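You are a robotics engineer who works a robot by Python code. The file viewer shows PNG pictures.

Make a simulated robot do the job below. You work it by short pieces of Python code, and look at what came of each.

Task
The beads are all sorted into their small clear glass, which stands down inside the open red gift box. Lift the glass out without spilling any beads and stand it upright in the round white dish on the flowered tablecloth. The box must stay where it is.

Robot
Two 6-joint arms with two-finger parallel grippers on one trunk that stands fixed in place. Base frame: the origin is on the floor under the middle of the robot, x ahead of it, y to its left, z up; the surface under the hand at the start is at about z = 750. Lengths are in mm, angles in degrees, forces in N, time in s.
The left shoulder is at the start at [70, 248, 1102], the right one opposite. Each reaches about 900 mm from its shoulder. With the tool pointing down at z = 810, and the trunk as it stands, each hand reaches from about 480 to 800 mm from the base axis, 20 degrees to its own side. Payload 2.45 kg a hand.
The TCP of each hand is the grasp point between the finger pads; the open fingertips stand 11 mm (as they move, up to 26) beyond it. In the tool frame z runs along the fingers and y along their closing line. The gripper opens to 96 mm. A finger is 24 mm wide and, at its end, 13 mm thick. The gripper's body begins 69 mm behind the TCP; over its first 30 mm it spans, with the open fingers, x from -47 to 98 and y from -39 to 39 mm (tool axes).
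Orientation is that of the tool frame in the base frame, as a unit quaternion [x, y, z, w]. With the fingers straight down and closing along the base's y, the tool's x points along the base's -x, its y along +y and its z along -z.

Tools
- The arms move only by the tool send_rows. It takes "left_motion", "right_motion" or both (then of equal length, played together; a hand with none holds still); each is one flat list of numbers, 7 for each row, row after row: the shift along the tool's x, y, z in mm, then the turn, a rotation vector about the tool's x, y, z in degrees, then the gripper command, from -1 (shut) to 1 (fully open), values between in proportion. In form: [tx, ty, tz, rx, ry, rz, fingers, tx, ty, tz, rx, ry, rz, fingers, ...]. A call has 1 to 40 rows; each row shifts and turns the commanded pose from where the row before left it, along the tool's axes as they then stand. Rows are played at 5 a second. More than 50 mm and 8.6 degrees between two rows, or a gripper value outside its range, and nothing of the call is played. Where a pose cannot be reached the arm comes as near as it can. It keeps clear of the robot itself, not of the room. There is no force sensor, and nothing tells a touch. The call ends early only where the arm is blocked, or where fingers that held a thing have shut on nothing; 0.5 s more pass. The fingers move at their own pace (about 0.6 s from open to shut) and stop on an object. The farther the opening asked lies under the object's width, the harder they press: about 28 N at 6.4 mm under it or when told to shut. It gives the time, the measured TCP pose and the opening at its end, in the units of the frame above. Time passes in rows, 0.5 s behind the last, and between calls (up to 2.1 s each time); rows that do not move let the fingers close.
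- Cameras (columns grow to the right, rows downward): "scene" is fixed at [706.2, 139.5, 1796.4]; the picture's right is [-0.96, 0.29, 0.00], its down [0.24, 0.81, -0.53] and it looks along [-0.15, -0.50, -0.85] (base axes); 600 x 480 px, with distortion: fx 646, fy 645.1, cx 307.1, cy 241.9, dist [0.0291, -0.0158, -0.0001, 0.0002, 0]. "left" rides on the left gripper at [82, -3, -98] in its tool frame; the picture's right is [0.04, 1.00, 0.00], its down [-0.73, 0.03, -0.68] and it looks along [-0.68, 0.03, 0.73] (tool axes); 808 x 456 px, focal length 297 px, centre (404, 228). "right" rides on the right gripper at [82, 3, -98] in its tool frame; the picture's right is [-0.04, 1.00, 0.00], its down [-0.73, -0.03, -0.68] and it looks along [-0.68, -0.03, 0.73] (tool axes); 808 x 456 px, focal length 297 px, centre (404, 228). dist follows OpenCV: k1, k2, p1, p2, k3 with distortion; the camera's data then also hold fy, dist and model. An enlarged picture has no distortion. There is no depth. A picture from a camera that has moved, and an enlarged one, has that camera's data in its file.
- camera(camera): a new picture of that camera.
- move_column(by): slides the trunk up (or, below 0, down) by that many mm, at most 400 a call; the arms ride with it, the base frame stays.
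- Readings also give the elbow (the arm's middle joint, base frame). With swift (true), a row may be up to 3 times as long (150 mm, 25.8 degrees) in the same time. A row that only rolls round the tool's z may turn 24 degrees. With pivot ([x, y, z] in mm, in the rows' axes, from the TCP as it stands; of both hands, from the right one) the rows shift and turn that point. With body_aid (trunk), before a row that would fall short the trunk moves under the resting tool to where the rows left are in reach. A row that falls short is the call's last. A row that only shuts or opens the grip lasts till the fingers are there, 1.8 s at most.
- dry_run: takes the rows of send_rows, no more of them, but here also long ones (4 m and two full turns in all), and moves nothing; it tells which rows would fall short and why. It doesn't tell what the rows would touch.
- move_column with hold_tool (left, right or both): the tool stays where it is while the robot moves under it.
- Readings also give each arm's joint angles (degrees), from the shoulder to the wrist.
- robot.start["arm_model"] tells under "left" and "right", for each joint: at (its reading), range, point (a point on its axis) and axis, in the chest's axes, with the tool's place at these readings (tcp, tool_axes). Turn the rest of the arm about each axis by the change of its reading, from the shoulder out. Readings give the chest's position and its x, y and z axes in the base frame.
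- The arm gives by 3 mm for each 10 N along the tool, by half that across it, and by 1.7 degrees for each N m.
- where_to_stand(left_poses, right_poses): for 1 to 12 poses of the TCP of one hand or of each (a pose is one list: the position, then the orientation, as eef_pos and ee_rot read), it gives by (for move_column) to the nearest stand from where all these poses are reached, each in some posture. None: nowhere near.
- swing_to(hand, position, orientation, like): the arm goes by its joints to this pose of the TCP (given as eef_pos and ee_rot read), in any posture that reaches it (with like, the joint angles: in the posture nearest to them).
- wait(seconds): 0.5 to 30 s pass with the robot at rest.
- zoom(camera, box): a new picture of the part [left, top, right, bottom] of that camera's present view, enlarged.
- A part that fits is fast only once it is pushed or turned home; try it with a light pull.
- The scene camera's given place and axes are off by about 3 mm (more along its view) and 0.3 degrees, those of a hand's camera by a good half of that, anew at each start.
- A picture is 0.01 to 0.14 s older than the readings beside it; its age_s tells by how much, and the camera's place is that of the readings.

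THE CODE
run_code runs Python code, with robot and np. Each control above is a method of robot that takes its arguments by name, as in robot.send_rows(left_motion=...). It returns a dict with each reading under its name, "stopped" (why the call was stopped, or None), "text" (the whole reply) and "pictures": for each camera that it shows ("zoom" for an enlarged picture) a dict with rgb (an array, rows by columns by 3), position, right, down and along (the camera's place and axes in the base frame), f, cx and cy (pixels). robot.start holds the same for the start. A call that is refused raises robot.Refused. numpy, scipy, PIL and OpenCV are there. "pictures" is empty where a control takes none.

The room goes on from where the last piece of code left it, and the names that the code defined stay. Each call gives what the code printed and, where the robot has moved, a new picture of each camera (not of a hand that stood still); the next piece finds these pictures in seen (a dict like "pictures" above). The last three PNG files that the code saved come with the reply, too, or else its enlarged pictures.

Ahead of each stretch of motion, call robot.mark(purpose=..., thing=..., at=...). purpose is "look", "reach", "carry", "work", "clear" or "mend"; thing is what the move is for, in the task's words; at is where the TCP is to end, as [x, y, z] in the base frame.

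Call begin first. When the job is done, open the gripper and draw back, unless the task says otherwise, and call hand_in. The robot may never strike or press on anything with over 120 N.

Request:
begin()

```text
The code runs in /workdir/runs/start0.
clock: 0.0
left_eef_pos: [563.2, 246.3, 1073.8]
left_ee_rot: [0.0, 1.0, 0.001, -0.002]
left_grip_width: 95.9
left_joint angles: [151.3, 0.0, 0.0, 92.7, 0.0, -58.5, 0.0]
left_elbow: [278.8, 250.9, 1416.9]
right_eef_pos: [453.7, -469.4, 1074.3]
right_ee_rot: [0.0, 1.0, 0.001, -0.001]
right_grip_width: 96.0
right_joint angles: [169.4, 41.5, 0.0, 103.9, -44.2, -69.1, 9.8]
right_elbow: [149.0, -498.0, 1374.8]
trunk travel left (down, up): [-586.0, 254.0]
chest position: [4.3, -1.1, 1101.1]
chest axes: [[1.0, 0.0002, -0.0032], [-0.0002, 1.0, 0.0012], [0.0032, -0.0012, 1.0]]
at 0 s; pictures: scene, right, left
```

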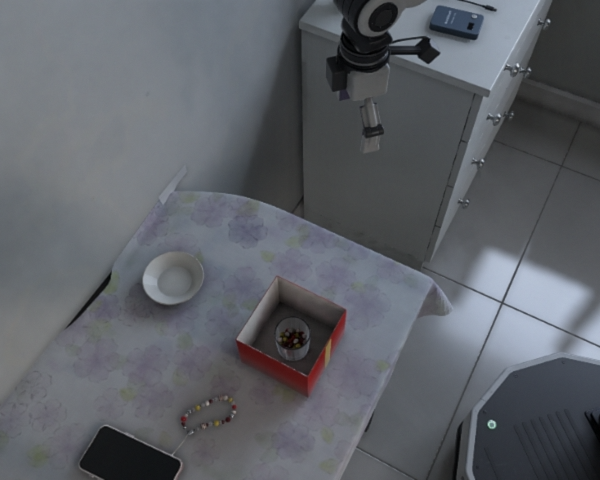

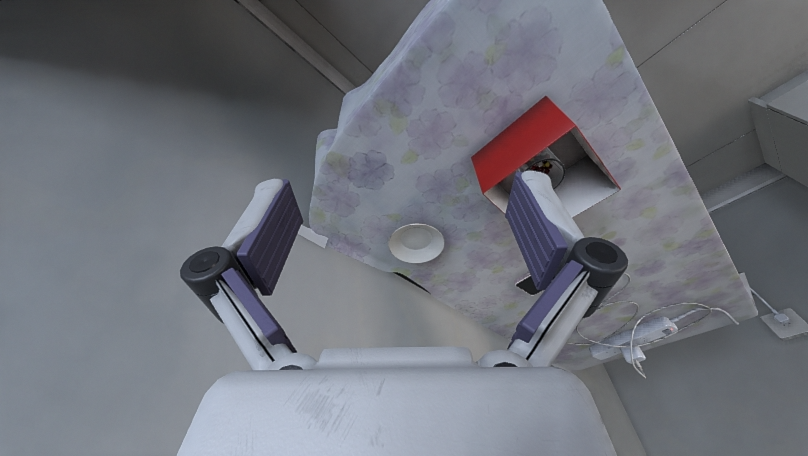

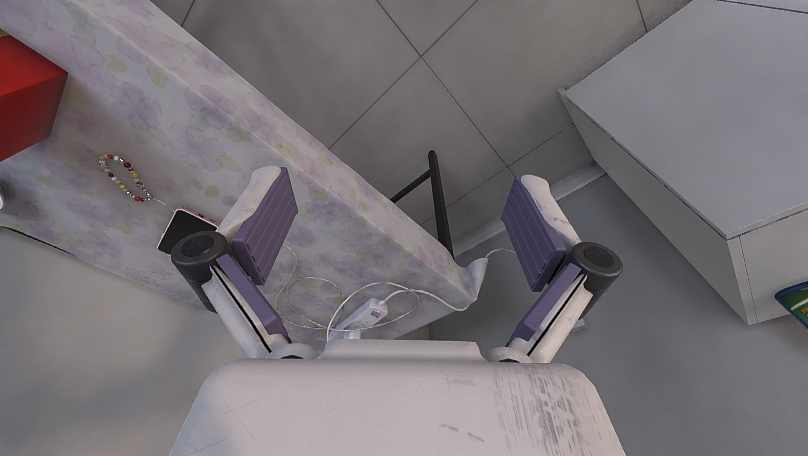

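```python
print(robot.start.keys())
print(robot.start['arm_model'])
for k,p in robot.start['pictures'].items():
    print(k,{a:b for a,b in p.items() if a!='rgb'})
z1=robot.zoom(camera='scene',box=[225,265,365,405])
z2=robot.zoom(camera='scene',box=[125,230,225,330])
z3=robot.zoom(camera='right',box=[455,85,635,235])
for z in (z1,z2,z3):
    print({a:b for a,b in z['pictures']['zoom'].items() if a!='rgb'}, z['pictures']['zoom']['rgb'].shape)
```

```text
dict_keys(['stopped', 'text', 'clock', 'left_eef_pos', 'left_ee_rot', 'left_grip_width', 'left_joint angles', 'left_elbow', 'right_eef_pos', 'right_ee_rot', 'right_grip_width', 'right_joint angles', 'right_elbow', 'trunk travel left (down, up)', 'chest position', 'chest axes', 'pictures', 'arm_model'])
{'left': {'at': [151.31, 0.04, 0.0, 92.66, -0.02, -58.52, -0.01], 'range': [[-66.0, 170.0], [-23.0, 147.0], [0.0, 0.0], [2.0, 144.0], [-164.0, 164.0], [-115.0, 115.0], [-172.0, 172.0]], 'point': [[66.4, 177.2, 0.3], [66.4, 249.5, 0.2], [120.2, 249.7, 99.2], [273.0, 250.2, 315.6], [374.2, 250.1, 290.6], [555.3, 250.0, 181.1], [555.6, 249.9, 126.1]], 'axis': [[0.0, -1.0, 0.0012], [-0.8788, 0.0006, 0.4772], [0.0, 0.0, 0.0], [-0.0003, 1.0, -0.0018], [-0.8557, 0.0006, 0.5175], [0.0001, -1.0, 0.0014], [-0.0056, 0.0014, 1.0]], 'slides': [False, False, False, False, False, False, False], 'tcp': [556.5, 249.7, -25.5], 'tool_axes': [[-1.0, 0.0, -0.0056], [0.0, 1.0, -0.0014], [0.0056, -0.0014, -1.0]]}, 'right': {'at': [169.45, 41.52, 0.0, 103.94, -44.19, -69.07, 9.81], 'range': [[-66.0, 170.0], [-23.0, 147.0], [0.0, 0.0], [2.0, 144.0], [-164.0, 164.0], [-115.0, 115.0], [-172.0, 172.0]], 'point': [[66.4, -174.6, 0.7], [66.4, -246.9, 0.8], [81.6, -321.6, 83.9], [147.5, -495.7, 272.2], [250.8, -499.8, 258.0], [446.0, -466.1, 183.5], [446.3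, -466.1, 128.5]], 'axis': [[0.0, -1.0, 0.0012], [0.9837, -0.0002, -0.1799], [0.0, 0.0, 0.0], [0.1193, 0.7495, 0.6512], [0.9223, 0.1592, -0.3522], [0.1708, -0.9853, 0.0017], [0.0055, -0.0008, -1.0]], 'slides': [False, False, False, False, False, False, False], 'tcp': [447.1, -466.2, -23.1], 'tool_axes': [[-1.0, -0.0004, -0.0055], [-0.0004, 1.0, -0.0008], [0.0055, -0.0008, -1.0]]}}
scene {'position': array([ 706.2,  139.5, 1796.4]), 'right': array([-0.958 ,  0.2866,  0.    ]), 'down': array([ 0.2436,  0.8143, -0.5268]), 'along': array([-0.151 , -0.5047, -0.85  ]), 'f': 646.0, 'cx': 307.1, 'cy': 241.9, 'fy': 645.1, 'dist': array([ 0.0291, -0.0158, -0.0001,  0.0002,  0.    ]), 'model': 'radial', 'age_s': 0.093}
right {'position': array([ 370.6, -465.3, 1172.4]), 'right': array([3.980e-02, 9.992e-01, 8.000e-04]), 'down': array([ 0.7354, -0.0299,  0.6769]), 'along': array([ 0.6763, -0.0263, -0.736 ]), 'f': 296.7, 'cx': 404.0, 'cy': 228.0, 'age_s': 0.079}
left {'position': array([ 481. ,  243.5, 1170.6]), 'right': array([-4.030e-02,  9.992e-01, -6.000e-04]), 'down': array([0.7334, 0.03  , 0.6791]), 'along': array([ 0.6785,  0.027 , -0.7341]), 'f': 296.7, 'cx': 404.0, 'cy': 228.0, 'age_s': 0.087}
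{'position': array([ 706.2,  139.5, 1796.4]), 'right': array([-0.958 ,  0.2866,  0.    ]), 'down': array([ 0.2436,  0.8143, -0.5268]), 'along': array([-0.151 , -0.5047, -0.85  ]), 'f': 2211.0, 'cx': 341.3, 'cy': -79.3, 'age_s': 0.093} (479, 600, 3)
{'position': array([ 706.2,  139.5, 1796.4]), 'right': array([-0.958 ,  0.2866,  0.    ]), 'down': array([ 0.2436,  0.8143, -0.5268]), 'along': array([-0.151 , -0.5047, -0.85  ]), 'f': 3092.2, 'cx': 931.0, 'cy': 56.9, 'age_s': 0.093} (479, 600, 3)
{'position': array([ 370.6, -465.3, 1172.4]), 'right': array([3.980e-02, 9.992e-01, 8.000e-04]), 'down': array([ 0.7354, -0.0299,  0.6769]), 'along': array([ 0.6763, -0.0263, -0.736 ]), 'f': 901.9, 'cx': -24.6, 'cy': 434.7, 'age_s': 0.079} (456, 808, 3)
at 0 s; pictures: 002_zoom.png, 003_zoom.png, 004_zoom.png
```

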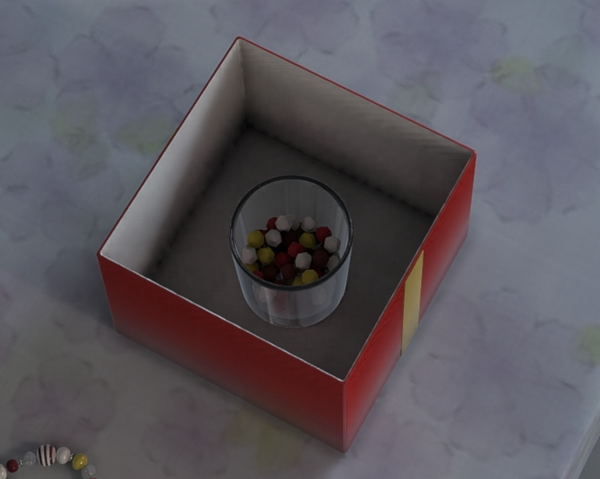

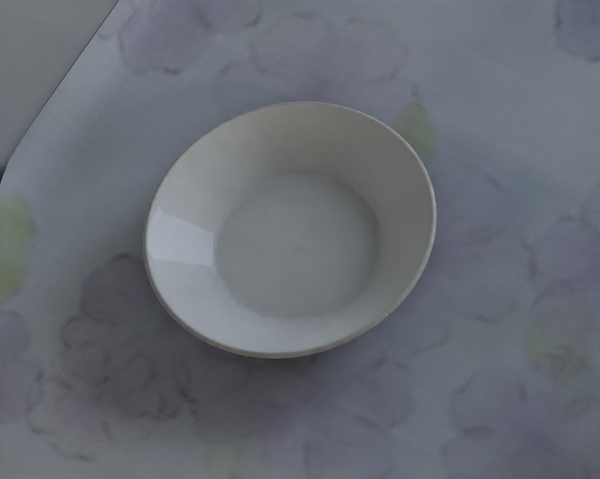

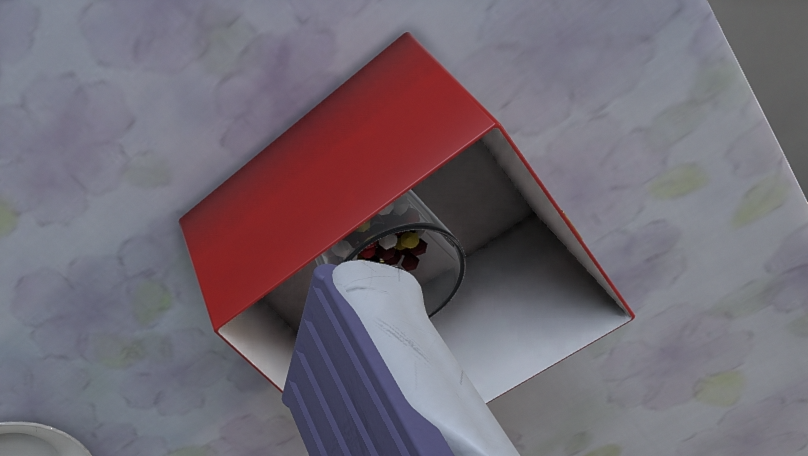

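```python
import cv2
from PIL import Image
from scipy.spatial.transform import Rotation as Rot
from scipy.optimize import least_squares
def ray(p,u,v):
    x=(u-p['cx'])/p['f']; y=(v-p['cy'])/p.get('fy',p['f'])
    if 'dist' in p:
        K=np.array([[p['f'],0,p['cx']],[0,p['fy'],p['cy']],[0,0,1]])
        x,y=cv2.undistortPoints(np.array([[[u,v]]],float),K,np.array(p['dist']))[0,0]
    d=np.array(p['along'])+x*np.array(p['right'])+y*np.array(p['down'])
    return np.array(p['position'],float),d/np.linalg.norm(d)
def atz(p,u,v,z):
    o,d=ray(p,u,v); return o+d*(z-o[2])/d[2]
def tri(*obs):
    A=np.zeros((3,3));b=np.zeros(3)
    rs=[ray(*o) for o in obs]
    for o,d in rs:
        M=np.eye(3)-np.outer(d,d);A+=M;b+=M@o
    X=np.linalg.solve(A,b)
    return X.round(1),[round(float(np.linalg.norm(np.cross(X-o,d))),1) for o,d in rs]
def proj(p,X):
    d=np.atleast_2d(X)-np.array(p['position'])
    zc=d@np.array(p['along']); x=d@np.array(p['right'])/zc; y=d@np.array(p['down'])/zc
    if 'dist' in p:
        k=p['dist'];r2=x*x+y*y;s=1+k[0]*r2+k[1]*r2*r2;x=x*s;y=y*s
    return np.stack([p['cx']+p['f']*x,p['cy']+p.get('fy',p['f'])*y],1)
Z1,Z2,Z3=[z['pictures']['zoom'] for z in (z1,z2,z3)]
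print('A',tri((Z1,239,38),(Z3,218,331)))
print('B',tri((Z1,475,152),(Z3,497,124)))
print('C',tri((Z1,344,381),(Z3,634,317)))
print('Bb',tri((Z1,468,232),(Z3,407,32)))
for n,uv in dict(Cb=(344,452),Db=(115,329),Bb=(468,232)).items(): print(n,atz(Z1,*uv,750))
print(atz(Z3,407,32,750),atz(Z3,180,221,750))
z4=robot.zoom(camera='right',box=[375,210,460,275])
z5=robot.zoom(camera='scene',box=[258,305,328,375])
z6=robot.zoom(camera='left',box=[0,0,200,240])
Z4,Z5,Z6=[z['pictures']['zoom'] for z in (z4,z5,z6)]
```

```text
A (array([ 605.6, -369.4,  855.1]), [0.1, 0.1])
B (array([ 516.2, -280. ,  853.9]), [1.2, 1.2])
C (array([ 606.9, -190.2,  852.3]), [0.6, 0.6])
Bb (array([ 515. , -280. ,  760.6]), [1.4, 1.4])
Cb [ 605.8735426  -191.24033415  750.        ]
Db [ 697.40504233 -284.30269251  750.        ]
Bb [ 511.90494911 -283.54127882  750.        ]
[ 519.96202122 -275.96135983  750.        ] [ 611.4823248 -367.5210629  750.       ]
at 0 s; pictures: 005_zoom.png, 006_zoom.png, 007_zoom.png
```

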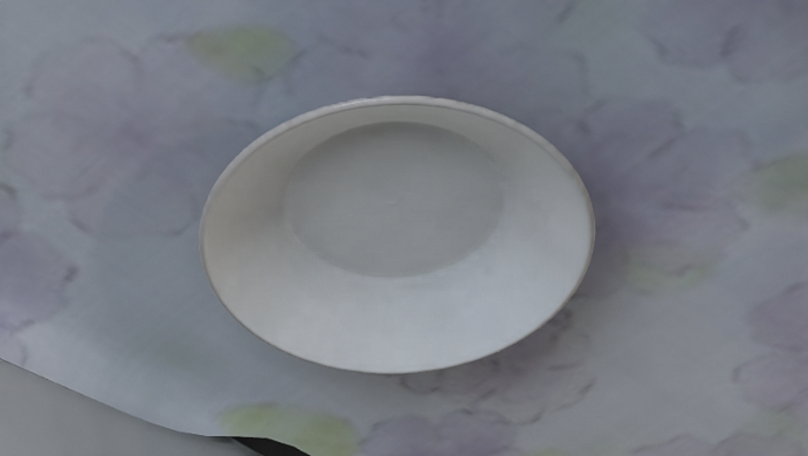

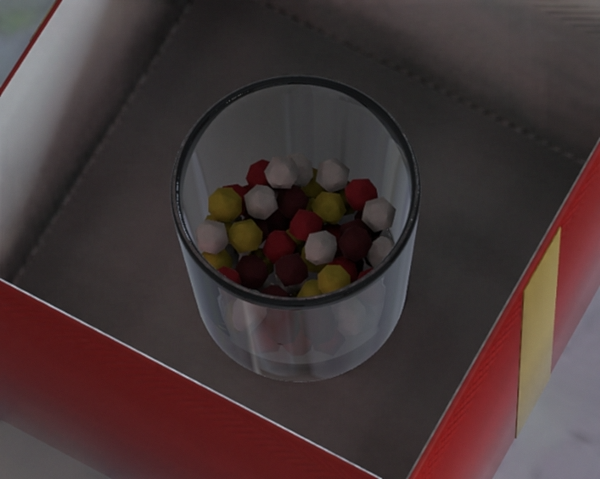

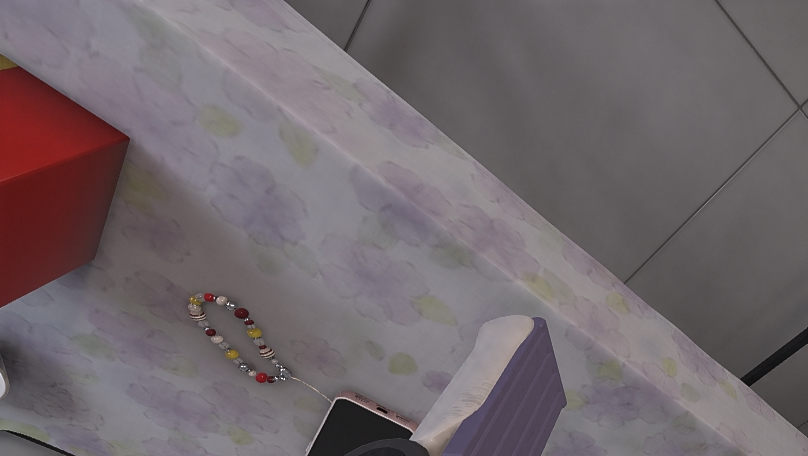

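```python
print('Cb',tri((Z1,344,452),(Z6,129,138)))
print('Db',tri((Z1,115,329),(Z6,95,259)))
print('D',atz(Z1,98,254,853.5))
def fitcirc(obs,x0,fixz=None):
    def res(q):
        z=q[2] if fixz is None else fixz
        return [np.linalg.norm(atz(p,u,v,z)[:2]-q[:2])-q[3] for p,pts in obs for u,v in pts]
    r=least_squares(res,x0); return r.x.round(1),np.round(r.fun,1)
gl=[(Z5,[(298,75),(172,192),(421,190),(296,306),(210,107),(385,108),(203,270),(389,268)]),(Z3,[(467,265),(420,223),(380,233),(450,299),(432,317),(346,259)])]
print('glass rim',fitcirc(gl,[590,-270,830,28]))
dr=[(Z2,[(305,101),(437,210),(275,358),(144,245),(198,141),(386,317)]),(Z4,[(400,96),(199,240),(596,230),(396,374)])]
print('dish rim',fitcirc(dr,[790,-400,780,55]))
db=[(Z2,[(302,174),(379,240),(293,317),(216,252)]),(Z4,[(395,122),(287,205),(504,198),(392,278)])]
print('dish bottom',fitcirc(db,[790,-400,760,30]))
print('glass bottom',fitcirc([(Z5,[(300,382),(230,358),(376,352),(202,320),(403,305)])],[590,-270,757,25],fixz=758))
print(robot.start['text'])
```

```text
Cb (array([ 608.9, -188.5,  753. ]), [3.2, 3.2])
Db (array([ 700.5, -281.4,  751.5]), [3.8, 3.8])
D [ 697.21222949 -279.98512767  853.5       ]
glass rim (array([ 606. , -279.8,  820.1,   29.7]), array([ 0.1, -0.3,  0.4,  0.2,  0.1,  0.3,  0.3,  0.6, -0.4, -0.4, -0.4,
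       -0.8,  0.4, -0. ]))
dish rim (array([ 775.5, -459.4,  781. ,   54. ]), array([ 1.5, -0.5, -0.4,  1.3,  1.3, -1. ,  0.8, -2.6,  1.5, -1.8]))
dish bottom (array([ 775.1, -459.2,  765.6,   30.3]), array([ 2. , -1.3, -1.2,  1.9,  1.1, -2.4,  1.4, -1.5]))
glass bottom (array([ 605.3, -281.6, 1757.9,   26.5]), array([-0.1,  0. ,  0.1, -0. , -0. ]))
clock: 0.0
left_eef_pos: [563.2, 246.3, 1073.8]
left_ee_rot: [0.0, 1.0, 0.001, -0.002]
left_grip_width: 95.9
left_joint angles: [151.3, 0.0, 0.0, 92.7, 0.0, -58.5, 0.0]
left_elbow: [278.8, 250.9, 1416.9]
right_eef_pos: [453.7, -469.4, 1074.3]
right_ee_rot: [0.0, 1.0, 0.001, -0.001]
right_grip_width: 96.0
right_joint angles: [169.4, 41.5, 0.0, 103.9, -44.2, -69.1, 9.8]
right_elbow: [149.0, -498.0, 1374.8]
trunk travel left (down, up): [-586.0, 254.0]
chest position: [4.3, -1.1, 1101.1]
chest axes: [[1.0, 0.0002, -0.0032], [-0.0002, 1.0, 0.0012], [0.0032, -0.0012, 1.0]]
at 0 s; pictures: none, as the robot has not moved
```

```python
R0=Rot.from_quat([0,1,0,0])
def ori(tilt,yaw):
    return Rot.from_euler('z',yaw,degrees=True)*Rot.from_euler('y',-tilt,degrees=True)*R0
print(ori(20,0).as_matrix().round(2))
for t in (0,10,15,18,20,22,25):
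    for yaw in (0,-17):
        q=list(ori(t,yaw).as_quat())
        try:
            r=robot.where_to_stand(right_poses=[[775.5,-459.4,812]+q,[775.5,-459.4,870]+q])
            print(t,yaw,r['text'])
        except robot.Refused as e: print(t,yaw,'ref',e)
z7=robot.zoom(camera='scene',box=[290,10,470,160]);Z7=z7['pictures']['zoom']
P0=np.array(robot.start['right_eef_pos']);Q0=Rot.from_quat(robot.start['right_ee_rot'])
im=cv2.resize(np.clip(Z7['rgb'].astype(float)*1.6,0,255).astype(np.uint8),None,fx=2,fy=2,interpolation=cv2.INTER_CUBIC)
for pt in [(0,0,0),(12,48,11),(-12,48,11),(12,-48,11),(-12,-48,11),(30,39,-69),(-30,39,-69),(30,39,-99),(-30,39,-99),(82,3,-98),(98,3,-99),(-47,20,-99),(14,60,-38),(-14,60,-38)]:
    u,v=proj(Z7,P0+Q0.apply(pt))[0]*2
    cv2.circle(im,(int(u),int(v)),3,(255,0,0),-1);cv2.putText(im,str(pt),(int(u)+4,int(v)),0,0.35,(255,255,0),1)
Image.fromarray(im).save('g.png')
```

```text
[[-0.94  0.    0.34]
 [ 0.    1.    0.  ]
 [-0.34  0.   -0.94]]
0 0 by: None
0 -17 by: None
10 0 by: None
10 -17 by: None
15 0 by: None
15 -17 by: None
18 0 by: None
18 -17 by: None
20 0 by: None
20 -17 by: None
22 0 by: None
22 -17 by: None
25 0 by: None
25 -17 by: -100.0
at 0 s; pictures: scene, g.png
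```

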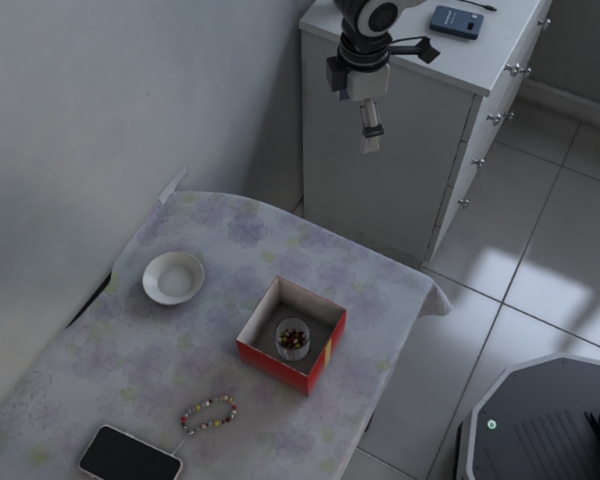

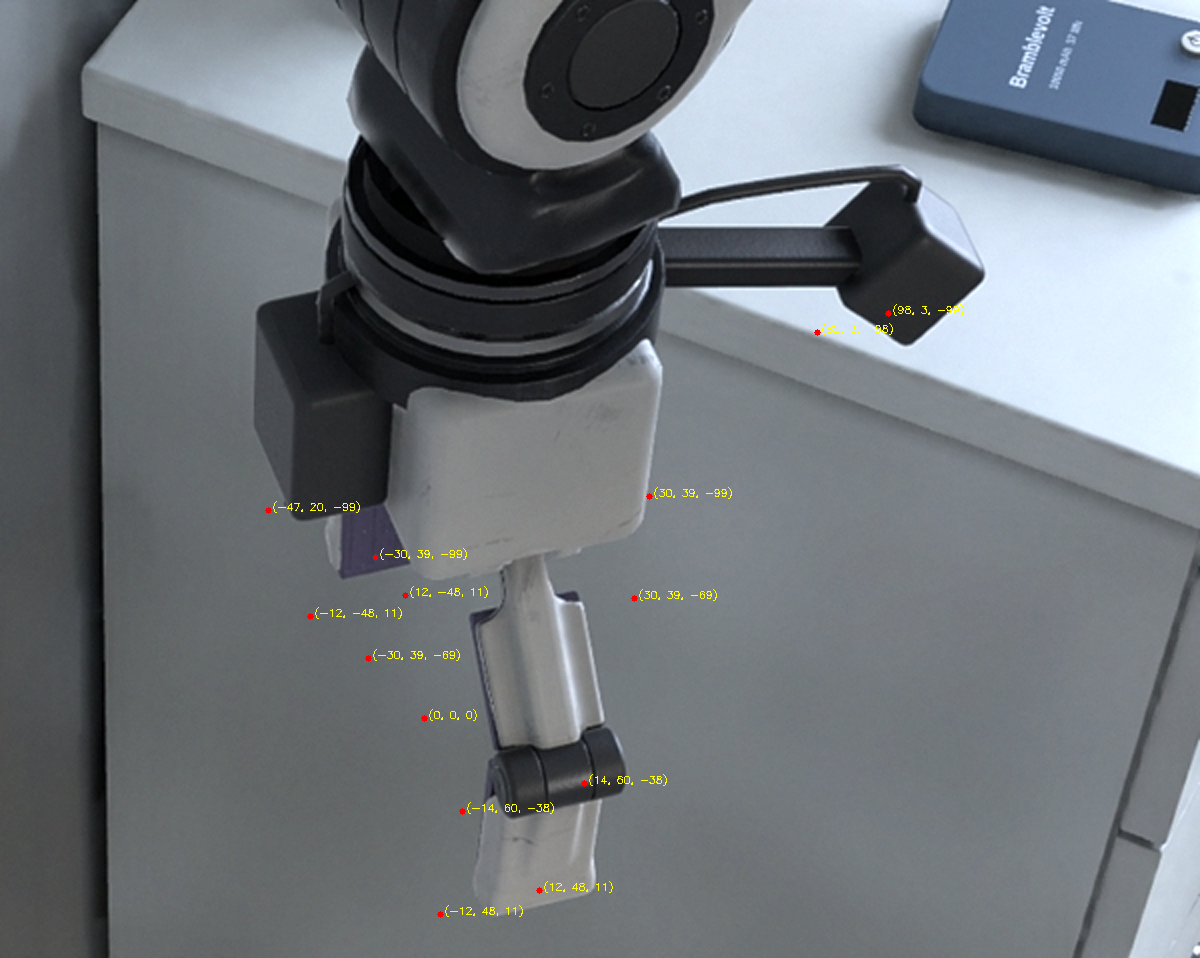

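```python
from scipy.spatial.transform import Slerp
def gcmd(w): return float(np.clip(w/48-1,-1,1))
def rows_from(P,Q,poses):
    out=[]
    for p,q,g in poses:
        p=np.array(p,float)
        out+=list(Q.inv().apply(p-P))+list((Q.inv()*q).as_rotvec(degrees=True))+[g]
        P,Q=p,q
    return [float(x) for x in out]
for t in (22,24,26,28,30):
  for yaw in (-10,-17):
    poses=[((609,-280,900),ori(t,0),0.5),((609,-280,812),ori(t,0),0.5),((609,-280,935),ori(t,0),0.5),((730,-410,930),ori(t,yaw*.7),.5),((778,-460,865),ori(t,yaw),.5),((778,-460,812),ori(t,yaw),.5)]
    r=robot.dry_run(right_motion=rows_from(P0,Q0,poses))
    print(t,yaw,r['text'])
```

```text
22 -10 right hand would fall short: row 2 (row 2: the arm can't take that pose from this posture; short by 28.0 mm and 0.0 degrees; another posture of the arm reaches the last pose; with body_aid the robot looks for a place from which the rows are in reach)
22 -17 right hand would fall short: row 2 (row 2: the arm can't take that pose from this posture; short by 28.0 mm and 0.0 degrees; another posture of the arm reaches the last pose; with body_aid the robot looks for a place from which the rows are in reach)
24 -10 right hand would fall short: row 2 (row 2: the arm can't take that pose from this posture; short by 60.0 mm and 0.0 degrees; another posture of the arm reaches the last pose; with body_aid the robot looks for a place from which the rows are in reach)
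24 -17 right hand would fall short: row 2 (row 2: the arm can't take that pose from this posture; short by 60.0 mm and 0.0 degrees; another posture of the arm reaches the last pose; with body_aid the robot looks for a place from which the rows are in reach)
26 -10 right hand would fall short: row 2, 3 (row 2: the arm can't take that pose from this posture; short by 82.0 mm and 0.0 degrees; another posture of the arm reaches the last pose; with body_aid the robot looks for a place from which the rows are in reach)
26 -17 right hand would fall short: row 2, 3 (row 2: the arm can't take that pose from this posture; short by 82.0 mm and 0.0 degrees; another posture of the arm reaches the last pose; with body_aid the robot looks for a place from which the rows are in reach)
28 -10 right hand would fall short: row 1, 2 (row 1: the arm can't take that pose from this posture; short by 16.0 mm and 2.0 degrees; another posture of the arm reaches the last pose; with body_aid the robot looks for a place from which the rows are in reach)
28 -17 right hand would fall short: row 1, 2 (row 1: the arm can't take that pose from this posture; short by 16.0 mm and 2.0 degrees; another posture of the arm reaches the last pose; with body_aid the robot looks for a place from which the rows are in reach)
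30 -10 right hand would fall short: row 2, 3 (row 2: joint 4 at its end (1 is at the shoulder); short by 67.0 mm and 1.0 degrees; another posture of the arm reaches the last pose; with body_aid the robot looks for a place from which the rows are in reach)
30 -17 right hand would fall short: row 2, 3 (row 2: joint 4 at its end (1 is at the shoulder); short by 67.0 mm and 1.0 degrees; another posture of the arm reaches the last pose; with body_aid the robot looks for a place from which the rows are in reach)
at 0 s; pictures: scene
```

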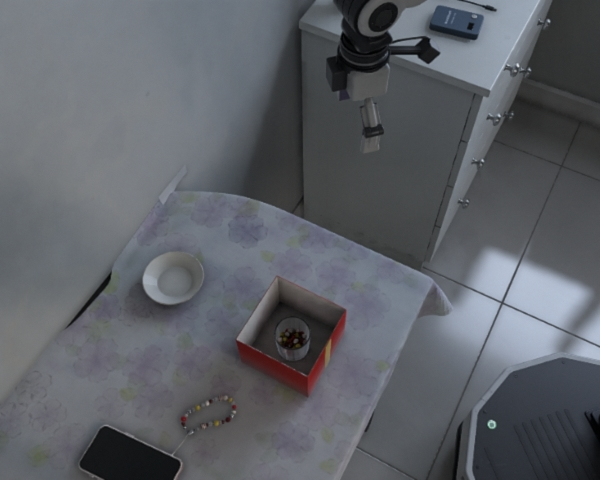

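```python
M=robot.start['arm_model']['right']
CH=np.array(robot.start['chest position']);CA=np.array(robot.start['chest axes']).T
def fk(q,dz=0):
    R=np.eye(3);t=np.zeros(3);pts=[]
    for i in range(7):
        a=np.array(M['axis'][i]);p=np.array(M['point'][i])
        pts.append(CH+CA@(R@p+t)+[0,0,dz])
        if np.linalg.norm(a)==0: continue
        Ri=Rot.from_rotvec(a/np.linalg.norm(a)*np.radians(q[i]-M['at'][i])).as_matrix()
        t=t+R@(p-Ri@p);R=R@Ri
    return CH+CA@(R@np.array(M['tcp'])+t)+[0,0,dz],Rot.from_matrix(CA@R@np.array(M['tool_axes']).T),pts
print(fk(M['at'])[0],fk(M['at'])[1].as_quat())
idx=[0,1,3,4,5,6]
def ik(P,Q,q0,dz=0):
    def f(x):
        q=np.zeros(7);q[idx]=x
        p,r,_=fk(q,dz);return np.r_[p-P,(r.inv()*Q).as_rotvec()*200]
    lo=np.array(M['range'])[idx,0];hi=np.array(M['range'])[idx,1]
    r=least_squares(f,np.clip(np.array(q0)[idx],lo+.01,hi-.01),bounds=(lo,hi))
    q=np.zeros(7);q[idx]=r.x;return q,np.linalg.norm(r.fun)
np.set_printoptions(suppress=True,linewidth=160)
for dz in (0,-100,-150):
  for t in (18,20,22,25):
    print('dz',dz,'tilt',t);q=M['at']
    for p,o in [((609,-280,900),ori(t,0)),((609,-280,812),ori(t,0)),((609,-280,935),ori(t,0)),((730,-410,930),ori(t,-12)),((778,-460,865),ori(t,-17)),((778,-460,812),ori(t,-17))]:
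        q,e=ik(np.array(p),o,q,dz);print('  ',p,q.round(0),round(e,1))
```

```text
[ 451.41932 -467.18286 1076.00984] [-2.98986562e-04  9.99999274e-01  2.00595271e-04  1.15013719e-03]
dz 0 tilt 18
   (609, -280, 900) [135.   6.   0. 104. -11. -14.   6.] 0.0
   (609, -280, 812) [124.   5.   0. 102. -19.  -4.  14.] 0.0
   (609, -280, 935) [139.   6.   0. 104.  -9. -18.   4.] 0.0
   (730, -410, 930) [122.  16.   0.  64. -12. -39.   5.] 0.0
   (778, -460, 865) [102.  17.   0.  34.  -5. -50.   2.] 0.0
   (778, -460, 812) [ 96.  17.   0.  29.  -2. -48.   1.] 0.0
dz 0 tilt 20
   (609, -280, 900) [136.   6.   0. 105. -14. -10.   8.] 0.0
   (609, -280, 812) [124.   5.   0. 103. -56.  -2.  50.] 0.0
   (609, -280, 935) [140.   6.   0. 105. -11. -15.   6.] 0.0
   (730, -410, 930) [123.  16.   0.  67. -13. -36.   6.] 0.0
   (778, -460, 865) [105.  17.   0.  39.  -6. -45.   3.] 0.0
   (778, -460, 812) [ 98.  17.   0.  35.  -3. -43.   2.] 0.0
dz 0 tilt 22
   (609, -280, 900) [136.   6.   0. 107. -19.  -7.  13.] 0.0
   (609, -280, 812) [124.   6.   0. 105.  27.   3. -32.] 0.0
   (609, -280, 935) [140.   6.   0. 107. -14. -12.   8.] 0.0
   (730, -410, 930) [124.  16.   0.  69. -15. -32.   7.] 0.0
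   (778, -460, 865) [106.  18.   0.  43.  -7. -41.   3.] 0.0
   (778, -460, 812) [100.  17.   0.  39.  -4. -38.   2.] 0.0
dz 0 tilt 25
   (609, -280, 900) [136.   6.   0. 109. -47.  -3.  41.] 0.0
   (609, -280, 812) [ 124.    5.    0.  106. -164.   -7.  159.] 3.9
   (609, -280, 935) [ 141.    8.    0.  111. -164.    2.  157.] 17.1
   (730, -410, 930) [ 126.   22.    0.   78. -164.   16.  153.] 51.0
   (778, -460, 865) [ 109.   22.    0.   53. -164.   27.  159.] 44.1
   (778, -460, 812) [ 103.   21.    0.   50. -164.   25.  160.] 35.1
dz -100 tilt 18
   (609, -280, 900) [146.   5.   0. 102.  -7. -27.   2.] 0.0
   (609, -280, 812) [137.   6.   0. 104. -10. -15.   5.] 0.0
   (609, -280, 935) [150.   5.   0. 100.  -7. -32.   2.] 0.0
   (730, -410, 930) [130.  15.   0.  60. -12. -51.   4.] 0.0
   (778, -460, 865) [111.  17.   0.  32.  -7. -59.   3.] 0.0
   (778, -460, 812) [107.  17.   0.  35.  -6. -54.   2.] 0.0
dz -100 tilt 20
   (609, -280, 900) [147.   6.   0. 103.  -8. -24.   3.] 0.0
   (609, -280, 812) [137.   6.   0. 105. -13. -12.   7.] 0.0
   (609, -280, 935) [150.   5.   0. 101.  -7. -29.   2.] 0.0
   (730, -410, 930) [131.  16.   0.  62. -13. -48.   5.] 0.0
   (778, -460, 865) [113.  17.   0.  38.  -8. -54.   3.] 0.0
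   (778, -460, 812) [109.  18.   0.  40.  -7. -49.   3.] 0.0
dz -100 tilt 22
   (609, -280, 900) [147.   6.   0. 105.  -9. -21.   4.] 0.0
   (609, -280, 812) [137.   6.   0. 107. -17.  -9.  11.] 0.0
   (609, -280, 935) [151.   5.   0. 103.  -8. -26.   3.] 0.0
   (730, -410, 930) [132.  16.   0.  65. -14. -44.   6.] 0.0
   (778, -460, 865) [115.  18.   0.  42.  -9. -50.   4.] 0.0
   (778, -460, 812) [111.  18.   0.  44.  -8. -44.   4.] 0.0
dz -100 tilt 25
   (609, -280, 900) [148.   6.   0. 107. -12. -16.   6.] 0.0
   (609, -280, 812) [138.   6.   0. 109. -34.  -4.  28.] 0.0
   (609, -280, 935) [152.   6.   0. 106.  -9. -21.   4.] 0.0
   (730, -410, 930) [133.  16.   0.  69. -16. -39.   8.] 0.0
   (778, -460, 865) [117.  18.   0.  48. -11. -43.   6.] 0.0
   (778, -460, 812) [113.  18.   0.  49. -10. -38.   6.] 0.0
dz -150 tilt 18
   (609, -280, 900) [151.   5.   0.  99.  -6. -34.   1.] 0.0
   (609, -280, 812) [142.   5.   0. 103.  -8. -22.   3.] 0.0
   (609, -280, 935) [153.   5.   0.  96.  -6. -40.   1.] 0.0
   (730, -410, 930) [132.  15.   0.  55. -11. -58.   4.] 0.0
   (778, -460, 865) [112.  17.   0.  26.  -7. -67.   2.] 0.0
   (778, -460, 812) [111.  17.   0.  33.  -7. -59.   3.] 0.0
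dz -150 tilt 20
   (609, -280, 900) [151.   5.   0. 100.  -7. -31.   2.] 0.0
   (609, -280, 812) [143.   6.   0. 105. -10. -18.   5.] 0.0
   (609, -280, 935) [154.   5.   0.  98.  -6. -37.   1.] 0.0
   (730, -410, 930) [133.  15.   0.  58. -12. -55.   4.] 0.0
   (778, -460, 865) [115.  17.   0.  33.  -8. -61.   3.] 0.0
   (778, -460, 812) [113.  17.   0.  38.  -8. -54.   3.] 0.0
dz -150 tilt 22
   (609, -280, 900) [152.   5.   0. 102.  -7. -28.   2.] 0.0
   (609, -280, 812) [143.   6.   0. 106. -11. -15.   6.] 0.0
   (609, -280, 935) [155.   5.   0.  99.  -6. -34.   2.] 0.0
   (730, -410, 930) [134.  15.   0.  61. -13. -51.   5.] 0.0
   (778, -460, 865) [118.  17.   0.  39. -10. -56.   4.] 0.0
   (778, -460, 812) [115.  18.   0.  43.  -9. -49.   4.] 0.0
dz -150 tilt 25
   (609, -280, 900) [153.   6.   0. 105.  -9. -24.   4.] 0.0
   (609, -280, 812) [144.   6.   0. 109. -16. -11.  10.] 0.0
   (609, -280, 935) [156.   5.   0. 102.  -7. -29.   2.] 0.0
   (730, -410, 930) [136.  16.   0.  65. -15. -46.   7.] 0.0
   (778, -460, 865) [120.  18.   0.  45. -11. -49.   5.] 0.0
   (778, -460, 812) [117.  18.   0.  48. -11. -43.   6.] 0.0
at 0 s; pictures: none, as the robot has not moved
```

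```python
for t in (10,12,14,16,18,20):
    poses=[((609,-280,935),ori(t,0),0.5),((730,-410,930),ori(t,-12),.5),((778,-460,865),ori(t,-17),.5),((778,-460,812),ori(t,-17),.5)]
    print(t,'dish',robot.dry_run(right_motion=rows_from(P0,Q0,poses))['text'])
    poses=[((609,-280,900),ori(t,0),0.5),((609,-280,810),ori(t,0),0.5),((609,-280,935),ori(t,0),0.5)]
    print(t,'box',robot.dry_run(right_motion=rows_from(P0,Q0,poses))['text'])
```

```text
10 dish right hand would fall short: row 3, 4 (row 3: the arm is stretched; short by 17.0 mm and 1.0 degrees; no clear posture reaches the last pose from here; it does with the tool turned by [-9.0, -29.0, 0.0] degrees about the base axes; with body_aid the robot looks for a place from which the rows are in reach)
10 box every row is in reach
12 dish right hand would fall short: row 3, 4 (row 3: the arm is stretched; short by 8.0 mm and 0.0 degrees; no clear posture reaches the last pose from here; it does with the tool turned by [-9.0, -29.0, 0.0] degrees about the base axes; with body_aid the robot looks for a place from which the rows are in reach)
12 box every row is in reach
14 dish every row is in reach
14 box every row is in reach
16 dish every row is in reach
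16 box every row is in reach
18 dish every row is in reach
18 box every row is in reach
20 dish every row is in reach
20 box every row is in reach
at 0 s; pictures: scene
```

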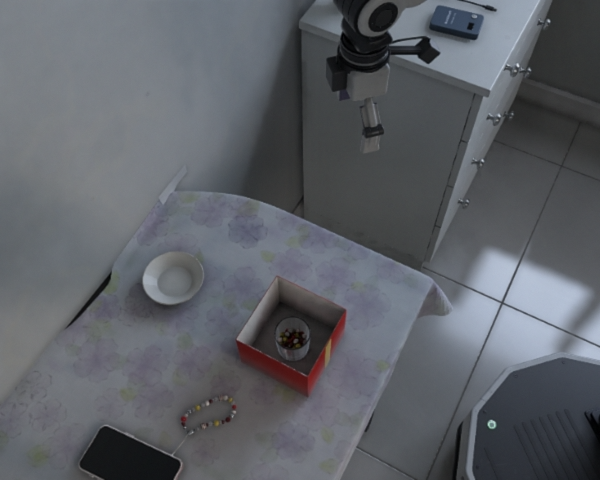

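```python
def ease(n):
    s=np.arange(1,n+1)/n; return s*s*(3-2*s)
def bez(ctrl,s):
    c=[np.array(x,float) for x in ctrl]
    while len(c)>1: c=[a*(1-s)+b*s for a,b in zip(c,c[1:])]
    return c[0]
TILT=17;QG=ori(TILT,-4)
for z in (905,808): print(ik(np.array([608,-280,z]),QG,M['at'])[0].round(1))
PRE=np.array([608,-280,905.])
sl=Slerp([0,1],Rot.concatenate([Q0,QG]))
poses=[(bez([P0,(575,-320,985),PRE],s),sl(s),gcmd(96+(76-96)*s)) for s in ease(13)]
rows=rows_from(P0,Q0,poses)
print(np.linalg.norm(np.array(rows).reshape(-1,7)[:,:3],axis=1).round(0))
d=robot.dry_run(right_motion=rows)['text'];print(d)
if 'every row' in d:
    robot.mark(purpose='reach',thing='small clear glass of beads',at=[608,-280,808])
    r=robot.send_rows(right_motion=rows);print(r['text'])
```

```text
[135.8   4.8   0.  103.3 -12.9 -15.8  12. ]
[123.4   4.6   0.  101.  -25.2  -5.8  24.5]
[ 7. 19. 28. 34. 37. 37. 34. 30. 26. 20. 15.  9.  3.]
every row is in reach
clock: 3.8
left_eef_pos: [563.1, 246.7, 1073.7]
left_ee_rot: [0.0, 1.0, 0.001, -0.002]
left_grip_width: 95.9
left_joint angles: [151.5, -0.1, 0.0, 92.8, 0.0, -58.5, 0.0]
left_elbow: [276.0, 245.0, 1419.1]
right_eef_pos: [606.6, -279.3, 906.4]
right_ee_rot: [0.035, 0.989, -0.006, 0.145]
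right_grip_width: 75.8
right_joint angles: [136.4, 4.4, 0.0, 104.0, -12.7, -15.7, 12.2]
right_elbow: [352.6, -277.8, 1350.4]
right joints allow a turn about the tool's z of: [160.0, -180.0]
trunk travel left (down, up): [-586.0, 254.0]
chest position: [3.5, -0.5, 1103.3]
chest axes: [[1.0, 0.0, -0.004], [0.0, 1.0, 0.0002], [0.004, -0.0002, 1.0]]
at 4 s; pictures: scene, right
```

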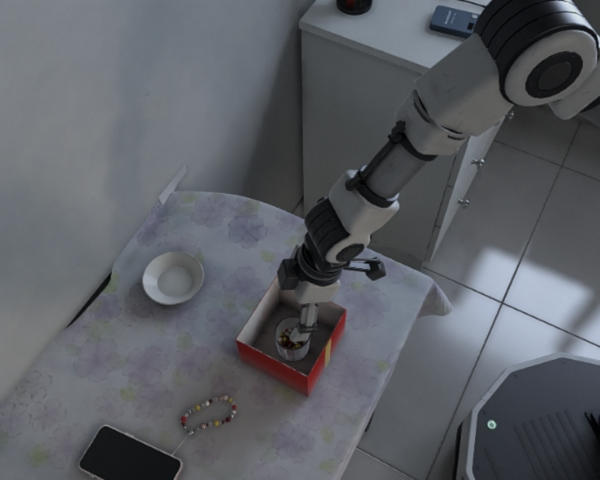

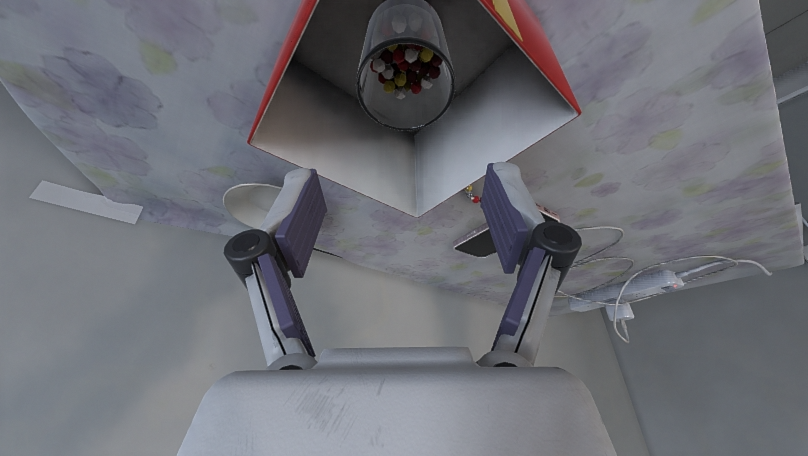

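```python
H1=seen['right'];S1=seen['scene'];R1=r
z8=robot.zoom(camera='right',box=[330,0,480,145]);Z8=z8['pictures']['zoom']
z9=robot.zoom(camera='right',box=[205,165,325,245]);Z9=z9['pictures']['zoom']
for n,uv,o in [('A',(248,143),[(Z1,239,38),(Z3,218,331)]),('C',(581,113),[(Z1,344,381),(Z3,634,317)]),('D',(417,218),[(Z1,98,254)])]:
    print(n,atz(H1,*uv,853.5).round(1),tri((H1,*uv),*o), tri((H1,*uv),o[-1]))
def circ(c,r,n=48): 
    a=np.linspace(0,2*np.pi,n,endpoint=False);return np.c_[c[0]+r*np.cos(a),c[1]+r*np.sin(a),np.full(n,c[2])]
def overlay(p,sets,name,gain=1.5):
    im=np.clip(p['rgb'].astype(float)*gain,0,255).astype(np.uint8).copy()
    for X,col in sets:
        for u,v in proj(p,X): cv2.circle(im,(int(round(u)),int(round(v))),1,col,-1)
    Image.fromarray(im).save(name)
overlay(Z8,[(circ((606,-279.8,820.1),29.7),(0,255,0)),(circ((606,-279.8,757),26.5),(255,255,0))],'a.png')
overlay(Z9,[(circ((775.5,-459.4,781),54),(0,255,0)),(circ((775.5,-459.4,760),30),(255,0,0))],'b.png')
```

```text
A [ 606.6 -362.6  853.5] (array([ 607.2, -367.7,  852.6]), [3.8, 3.2, 0.9]) (array([ 611.3, -367.1,  847.7]), [0.2, 0.2])
C [ 606.8 -190.5  853.5] (array([ 607. , -190.2,  852.7]), [0.4, 0.7, 0.6]) (array([ 608.6, -189.1,  851. ]), [0.3, 0.3])
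D [ 693.1 -277.1  853.5] (array([ 696.8, -278.8,  852. ]), [1.7, 1.7]) (array([ 696.8, -278.8,  852. ]), [1.7, 1.7])
at 4 s; pictures: a.png, b.png
```

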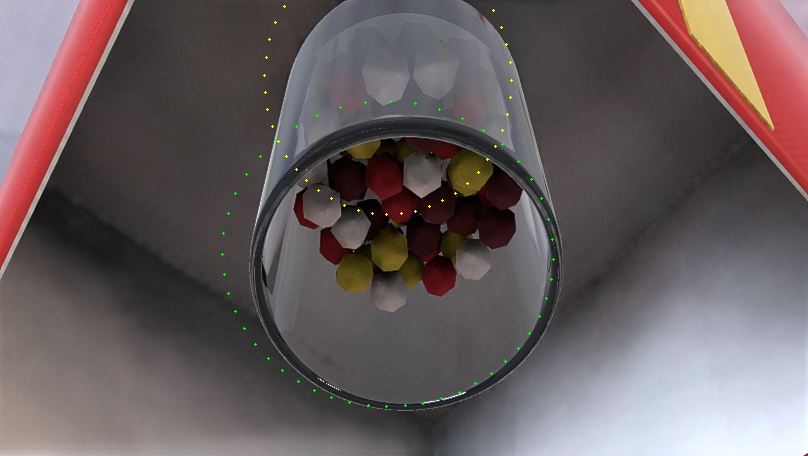

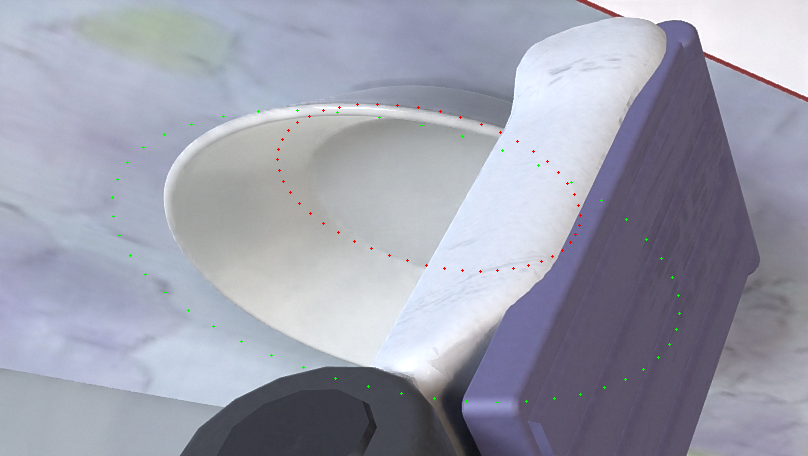

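```python
g8=(Z8,[(405,116),(249,265),(563,265),(405,411),(298,155),(516,155),(292,368),(519,370)])
d9=(Z9,[(164,198),(350,103),(480,119),(200,137),(200,270),(300,338)])
print(fitcirc([gl[1],g8],[606,-278,820,29]))
print(fitcirc([gl[0],g8],[606,-278,820,29]))
print(fitcirc([dr[1],d9],[775,-459,780,54]))
Q1=Rot.from_quat(R1['right_ee_rot'])
views={}  # id -> (kind,Q,poseidx)
for p in (Z1,Z2,Z5): views[id(p)]=('s',None,None)
for p in (Z3,Z4): views[id(p)]=('h',Q0,0)
for p in (H1,Z8,Z9): views[id(p)]=('h',Q1,1)
views[id(Z6)]=('l',None,None)
def adj(p,x):
    k,Q,i=views[id(p)]
    if k=='s': dt,dr_=x[0:3],x[3:6]
    elif k=='l': dt,dr_=x[12:15],x[15:18]
    else: dt,dr_=Q.apply(x[6:9])+x[18+6*i:21+6*i],Q.apply(x[9:12])+x[21+6*i:24+6*i]
    R=Rot.from_rotvec(dr_,degrees=True);q=dict(p);q['position']=p['position']+dt
    for a in('right','down','along'):q[a]=R.apply(p[a])
    return q
NP=2
def build(NP,circs):
    sig=np.r_[[3,3,4],[.3]*3,[1.7]*3,[.17]*3,[2]*3,[.25]*3,np.tile([.7]*3+[.12]*3,NP)]
    n=len(sig)
    cor=[(0,1,Z1,239,38),(0,1,Z3,218,331),(0,1,H1,248,143),(1,1,Z1,475,152),(1,1,Z3,497,124),(2,1,Z1,344,381),(2,1,Z3,634,317),(2,1,H1,581,113),(3,1,Z1,98,254),(3,1,H1,417,218),
     (1,0,Z1,468,232),(1,0,Z3,407,32),(0,0,Z3,180,221),(2,0,Z1,344,452),(2,0,Z6,129,138),(3,0,Z1,115,329),(3,0,Z6,95,259)]
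    def res(x):
        out=list(x[:n]/sig);b=x[n:n+6]
        for k,top,p,u,v in cor:
            a=np.radians(b[3]-90-90*k);X=np.array([b[0]+b[2]*np.cos(a),b[1]+b[2]*np.sin(a),b[4] if top else b[5]])
            o,d=ray(adj(p,x),u,v);out+=list(np.cross(X-o,d)/.7)
        for j,(obs,_) in enumerate(circs):
            c=x[n+6+4*j:n+10+4*j]
            for p,pts in obs:
                pa=adj(p,x)
                out+=[(np.linalg.norm(atz(pa,u,v,c[2])[:2]-c[:2])-c[3])/.5 for u,v in pts]
        return out
    x0=np.r_[np.zeros(n),[606,-279,89,0,852,752],np.concatenate([c for _,c in circs])]
    s=least_squares(res,x0,x_scale='jac')
    print('cams',s.x[:n].round(2).reshape(-1,6));print('box',s.x[n:n+6].round(1));print(s.x[n+6:].reshape(-1,4).round(1));print('rms',np.sqrt(np.mean(s.fun**2)))
    print('sd',np.sqrt(np.diag(np.linalg.inv(s.jac.T@s.jac)))[n:].round(1))
    return s.x
X=build(2,[(gl+[g8],[606,-278,820,29]),(dr+[d9],[775,-459,780,54]),(db+[(Z9,[(310,178),(400,257),(340,222),(350,127)])],[775,-459,760,30])])
```

```text
(array([ 612.8, -277. ,  812.7,   30.6]), array([ 0.9,  1.3,  0.4, -0.7, -0.3, -0.4, -0.4, -0.7, -0.8,  0.5, -0.2, -0.4,  0.2,  0.7]))
(array([ 606. , -277.3,  823.7,   29.1]), array([ 1.4,  0.8,  0.2, -0.2,  1.6,  1. ,  0.6, -0. , -0.2, -2. , -0.4, -1. , -0.7,  0.2, -1.6,  0.2]))
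(array([ 783.6, -456.9,  772.8,   54.2]), array([ 1.2,  0.6,  0.1, -0.5, -0.5, -0.6,  0.1, -0.8, -0.1,  0.5]))
cams [[ 0.93 -0.08 -1.79  0.22 -0.19  0.31]
 [ 0.37 -0.3  -0.92  0.07 -0.03  0.09]
 [ 0.21  0.27 -0.09  0.01 -0.05 -0.02]
 [ 0.23 -0.14  0.04  0.02 -0.03 -0.03]
 [-0.31  0.11  0.02 -0.04  0.02 -0.03]]
box [ 612.  -277.8   91.2   -0.1  847.5  752. ]
[[ 611.9 -277.6  814.    30.2]
 [ 784.1 -458.6  773.1   54.7]
 [ 784.1 -459.1  757.2   30.7]]
rms 0.5131944294763466
sd [1.6 1.6 0.4 0.2 1.9 2.2 1.6 1.6 2.  0.2 1.9 2.  2.2 0.2 1.9 2.  2.3 0.2]
at 4 s; pictures: none, as the robot has not moved
```

```python
for t in (17,18,19):
  for yaw in (0,3):
    q=R1['right_joint angles']
    print(t,yaw)
    for p,o in [((613,-277.6,870),ori(t,yaw)),((613,-277.6,830),ori(t,yaw)),((613,-277.6,803),ori(t,yaw)),((785,-459,850),ori(t,-17)),((785,-459,805),ori(t,-17))]:
        q,e=ik(np.array(p),o,q);print('   ',p,q.round(0),round(e,1))
    poses=[((613,-277.6,870),ori(t,yaw),0.5),((613,-277.6,803),ori(t,yaw),0.5),((613,-277.6,930),ori(t,yaw),0.5),((735,-410,925),ori(t,-12),.5),((785,-459,850),ori(t,-17),.5),((785,-459,803),ori(t,-17),.5),((790,-461,803),ori(t,-17),.5),((795,-462,803),ori(t,-17),.5)]
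    print('   ',robot.dry_run(right_motion=rows_from(PRE,QG,poses))['text'])
```

```text
17 0
    (613, -277.6, 870) [131.   5.   0. 102. -10. -12.   5.] 0.0
    (613, -277.6, 830) [126.   5.   0. 101. -11.  -8.   6.] 0.0
    (613, -277.6, 803) [122.   5.   0. 100. -13.  -6.   8.] 0.0
    (785, -459, 850) [ 96.  17.   0.  22.  -2. -57.   1.] 0.0
    (785, -459, 805) [ 86.  16.   0.  10.   1. -59.   1.] 1.2
    right hand would fall short: row 7, 8 (row 7: the arm is stretched; short by 4.0 mm and 0.0 degrees; no clear posture reaches the last pose from here; it does with the tool turned by [-9.0, -29.0, 0.0] degrees about the base axes; with body_aid the robot looks for a place from which the rows are in reach)
17 3
    (613, -277.6, 870) [131.   6.   0. 102.  -6. -12.  -2.] 0.0
    (613, -277.6, 830) [126.   5.   0. 101.  -6.  -8.  -2.] 0.0
    (613, -277.6, 803) [122.   5.   0. 100.  -5.  -6.  -3.] 0.0
    (785, -459, 850) [ 96.  17.   0.  22.  -2. -57.   1.] 0.0
    (785, -459, 805) [ 86.  16.   0.  10.   1. -59.   1.] 1.2
    right hand would fall short: row 7, 8 (row 7: the arm is stretched; short by 4.0 mm and 0.0 degrees; no clear posture reaches the last pose from here; it does with the tool turned by [-9.0, -29.0, 0.0] degrees about the base axes; with body_aid the robot looks for a place from which the rows are in reach)
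18 0
    (613, -277.6, 870) [131.   5.   0. 103. -11. -11.   6.] 0.0
    (613, -277.6, 830) [126.   5.   0. 102. -13.  -7.   9.] 0.0
    (613, -277.6, 803) [122.   5.   0. 100. -17.  -4.  12.] 0.0
    (785, -459, 850) [ 98.  17.   0.  26.  -3. -53.   1.] 0.0
    (785, -459, 805) [ 90.  16.   0.  18.  -0. -54.   1.] 0.0
    right hand would fall short: row 8 (row 8: the arm is stretched; short by 6.0 mm and 0.0 degrees; the last pose is in reach with the trunk moved by -50.0 mm; with body_aid the robot looks for a place from which the rows are in reach)
18 3
    (613, -277.6, 870) [131.   6.   0. 103.  -7. -11.  -1.] 0.0
    (613, -277.6, 830) [126.   6.   0. 101.  -7.  -7.  -1.] 0.0
    (613, -277.6, 803) [122.   5.   0. 100.  -6.  -4.  -2.] 0.0
    (785, -459, 850) [ 98.  17.   0.  26.  -3. -53.   1.] 0.0
    (785, -459, 805) [ 90.  16.   0.  18.  -0. -54.   1.] 0.0
    right hand would fall short: row 8 (row 8: the arm is stretched; short by 7.0 mm and 0.0 degrees; the last pose is in reach with the trunk moved by -50.0 mm; with body_aid the robot looks for a place from which the rows are in reach)
19 0
    (613, -277.6, 870) [131.   5.   0. 103. -12.  -9.   7.] 0.0
    (613, -277.6, 830) [126.   5.   0. 102. -17.  -5.  12.] 0.0
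    (613, -277.6, 803) [123.   5.   0. 101. -26.  -3.  21.] 0.0
    (785, -459, 850) [ 99.  17.   0.  30.  -3. -50.   2.] 0.0
    (785, -459, 805) [ 92.  17.   0.  24.  -1. -49.   1.] 0.0
    right hand would fall short: row 8 (row 8: the arm is stretched; short by 3.0 mm and 0.0 degrees; the last pose is in reach with the trunk moved by -50.0 mm; with body_aid the robot looks for a place from which the rows are in reach)
19 3
    (613, -277.6, 870) [131.   6.   0. 103.  -8.  -9.  -1.] 0.0
    (613, -277.6, 830) [126.   6.   0. 102.  -8.  -5.  -0.] 0.0
    (613, -277.6, 803) [123.   5.   0. 101.  -7.  -3.  -1.] 0.0
    (785, -459, 850) [ 99.  17.   0.  30.  -3. -50.   2.] 0.0
    (785, -459, 805) [ 92.  17.   0.  24.  -1. -49.   1.] 0.0
    right hand would fall short: row 8 (row 8: the arm is stretched; short by 3.0 mm and 0.0 degrees; the last pose is in reach with the trunk moved by -50.0 mm; with body_aid the robot looks for a place from which the rows are in reach)
at 4 s; pictures: scene
```

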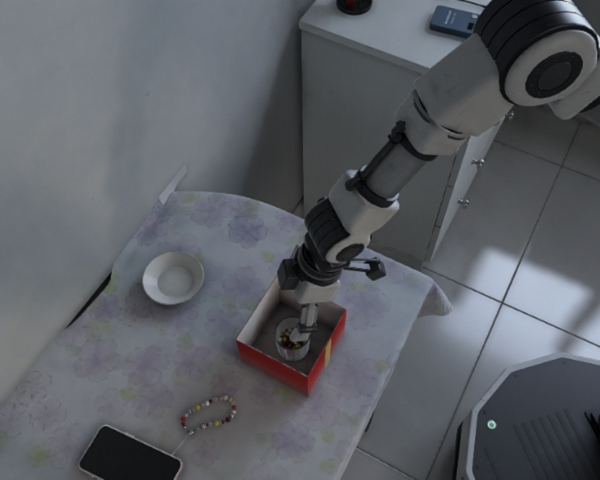

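```python
def cur(r): return np.array(r['right_eef_pos']),Rot.from_quat(r['right_ee_rot'])
P,Q=cur(r)
TILT=18.5;QG=ori(TILT,1.5)
T=np.array([614.5,-277.4,848])
sl=Slerp([0,1],Rot.concatenate([Q,QG]))
poses=[(bez([P,(613,-277.6,878),T],s),sl(s),gcmd(71)) for s in ease(6)]
rows=rows_from(P,Q,poses)
robot.mark(purpose='reach',thing='small clear glass of beads',at=[614.5,-277.4,803])
r=robot.send_rows(right_motion=rows);print(r['text'])
```

```text
clock: 5.2
left_eef_pos: [563.2, 246.7, 1073.7]
left_ee_rot: [0.0, 1.0, 0.001, -0.002]
left_grip_width: 95.9
left_joint angles: [151.5, -0.1, 0.0, 92.9, 0.0, -58.5, 0.0]
left_elbow: [273.2, 251.7, 1416.6]
right_eef_pos: [616.0, -277.1, 848.3]
right_ee_rot: [-0.015, 0.986, 0.002, 0.165]
right_grip_width: 70.9
right_joint angles: [128.7, 5.1, 0.0, 102.9, -10.8, -6.8, 4.3]
right_elbow: [379.6, -280.0, 1312.3]
right joints allow a turn about the tool's z of: [170.0, -180.0]
trunk travel left (down, up): [-586.0, 254.0]
chest position: [3.8, -0.5, 1103.2]
chest axes: [[1.0, 0.0, -0.0043], [0.0, 1.0, 0.0002], [0.0043, -0.0002, 1.0]]
at 5 s; pictures: scene, right
```

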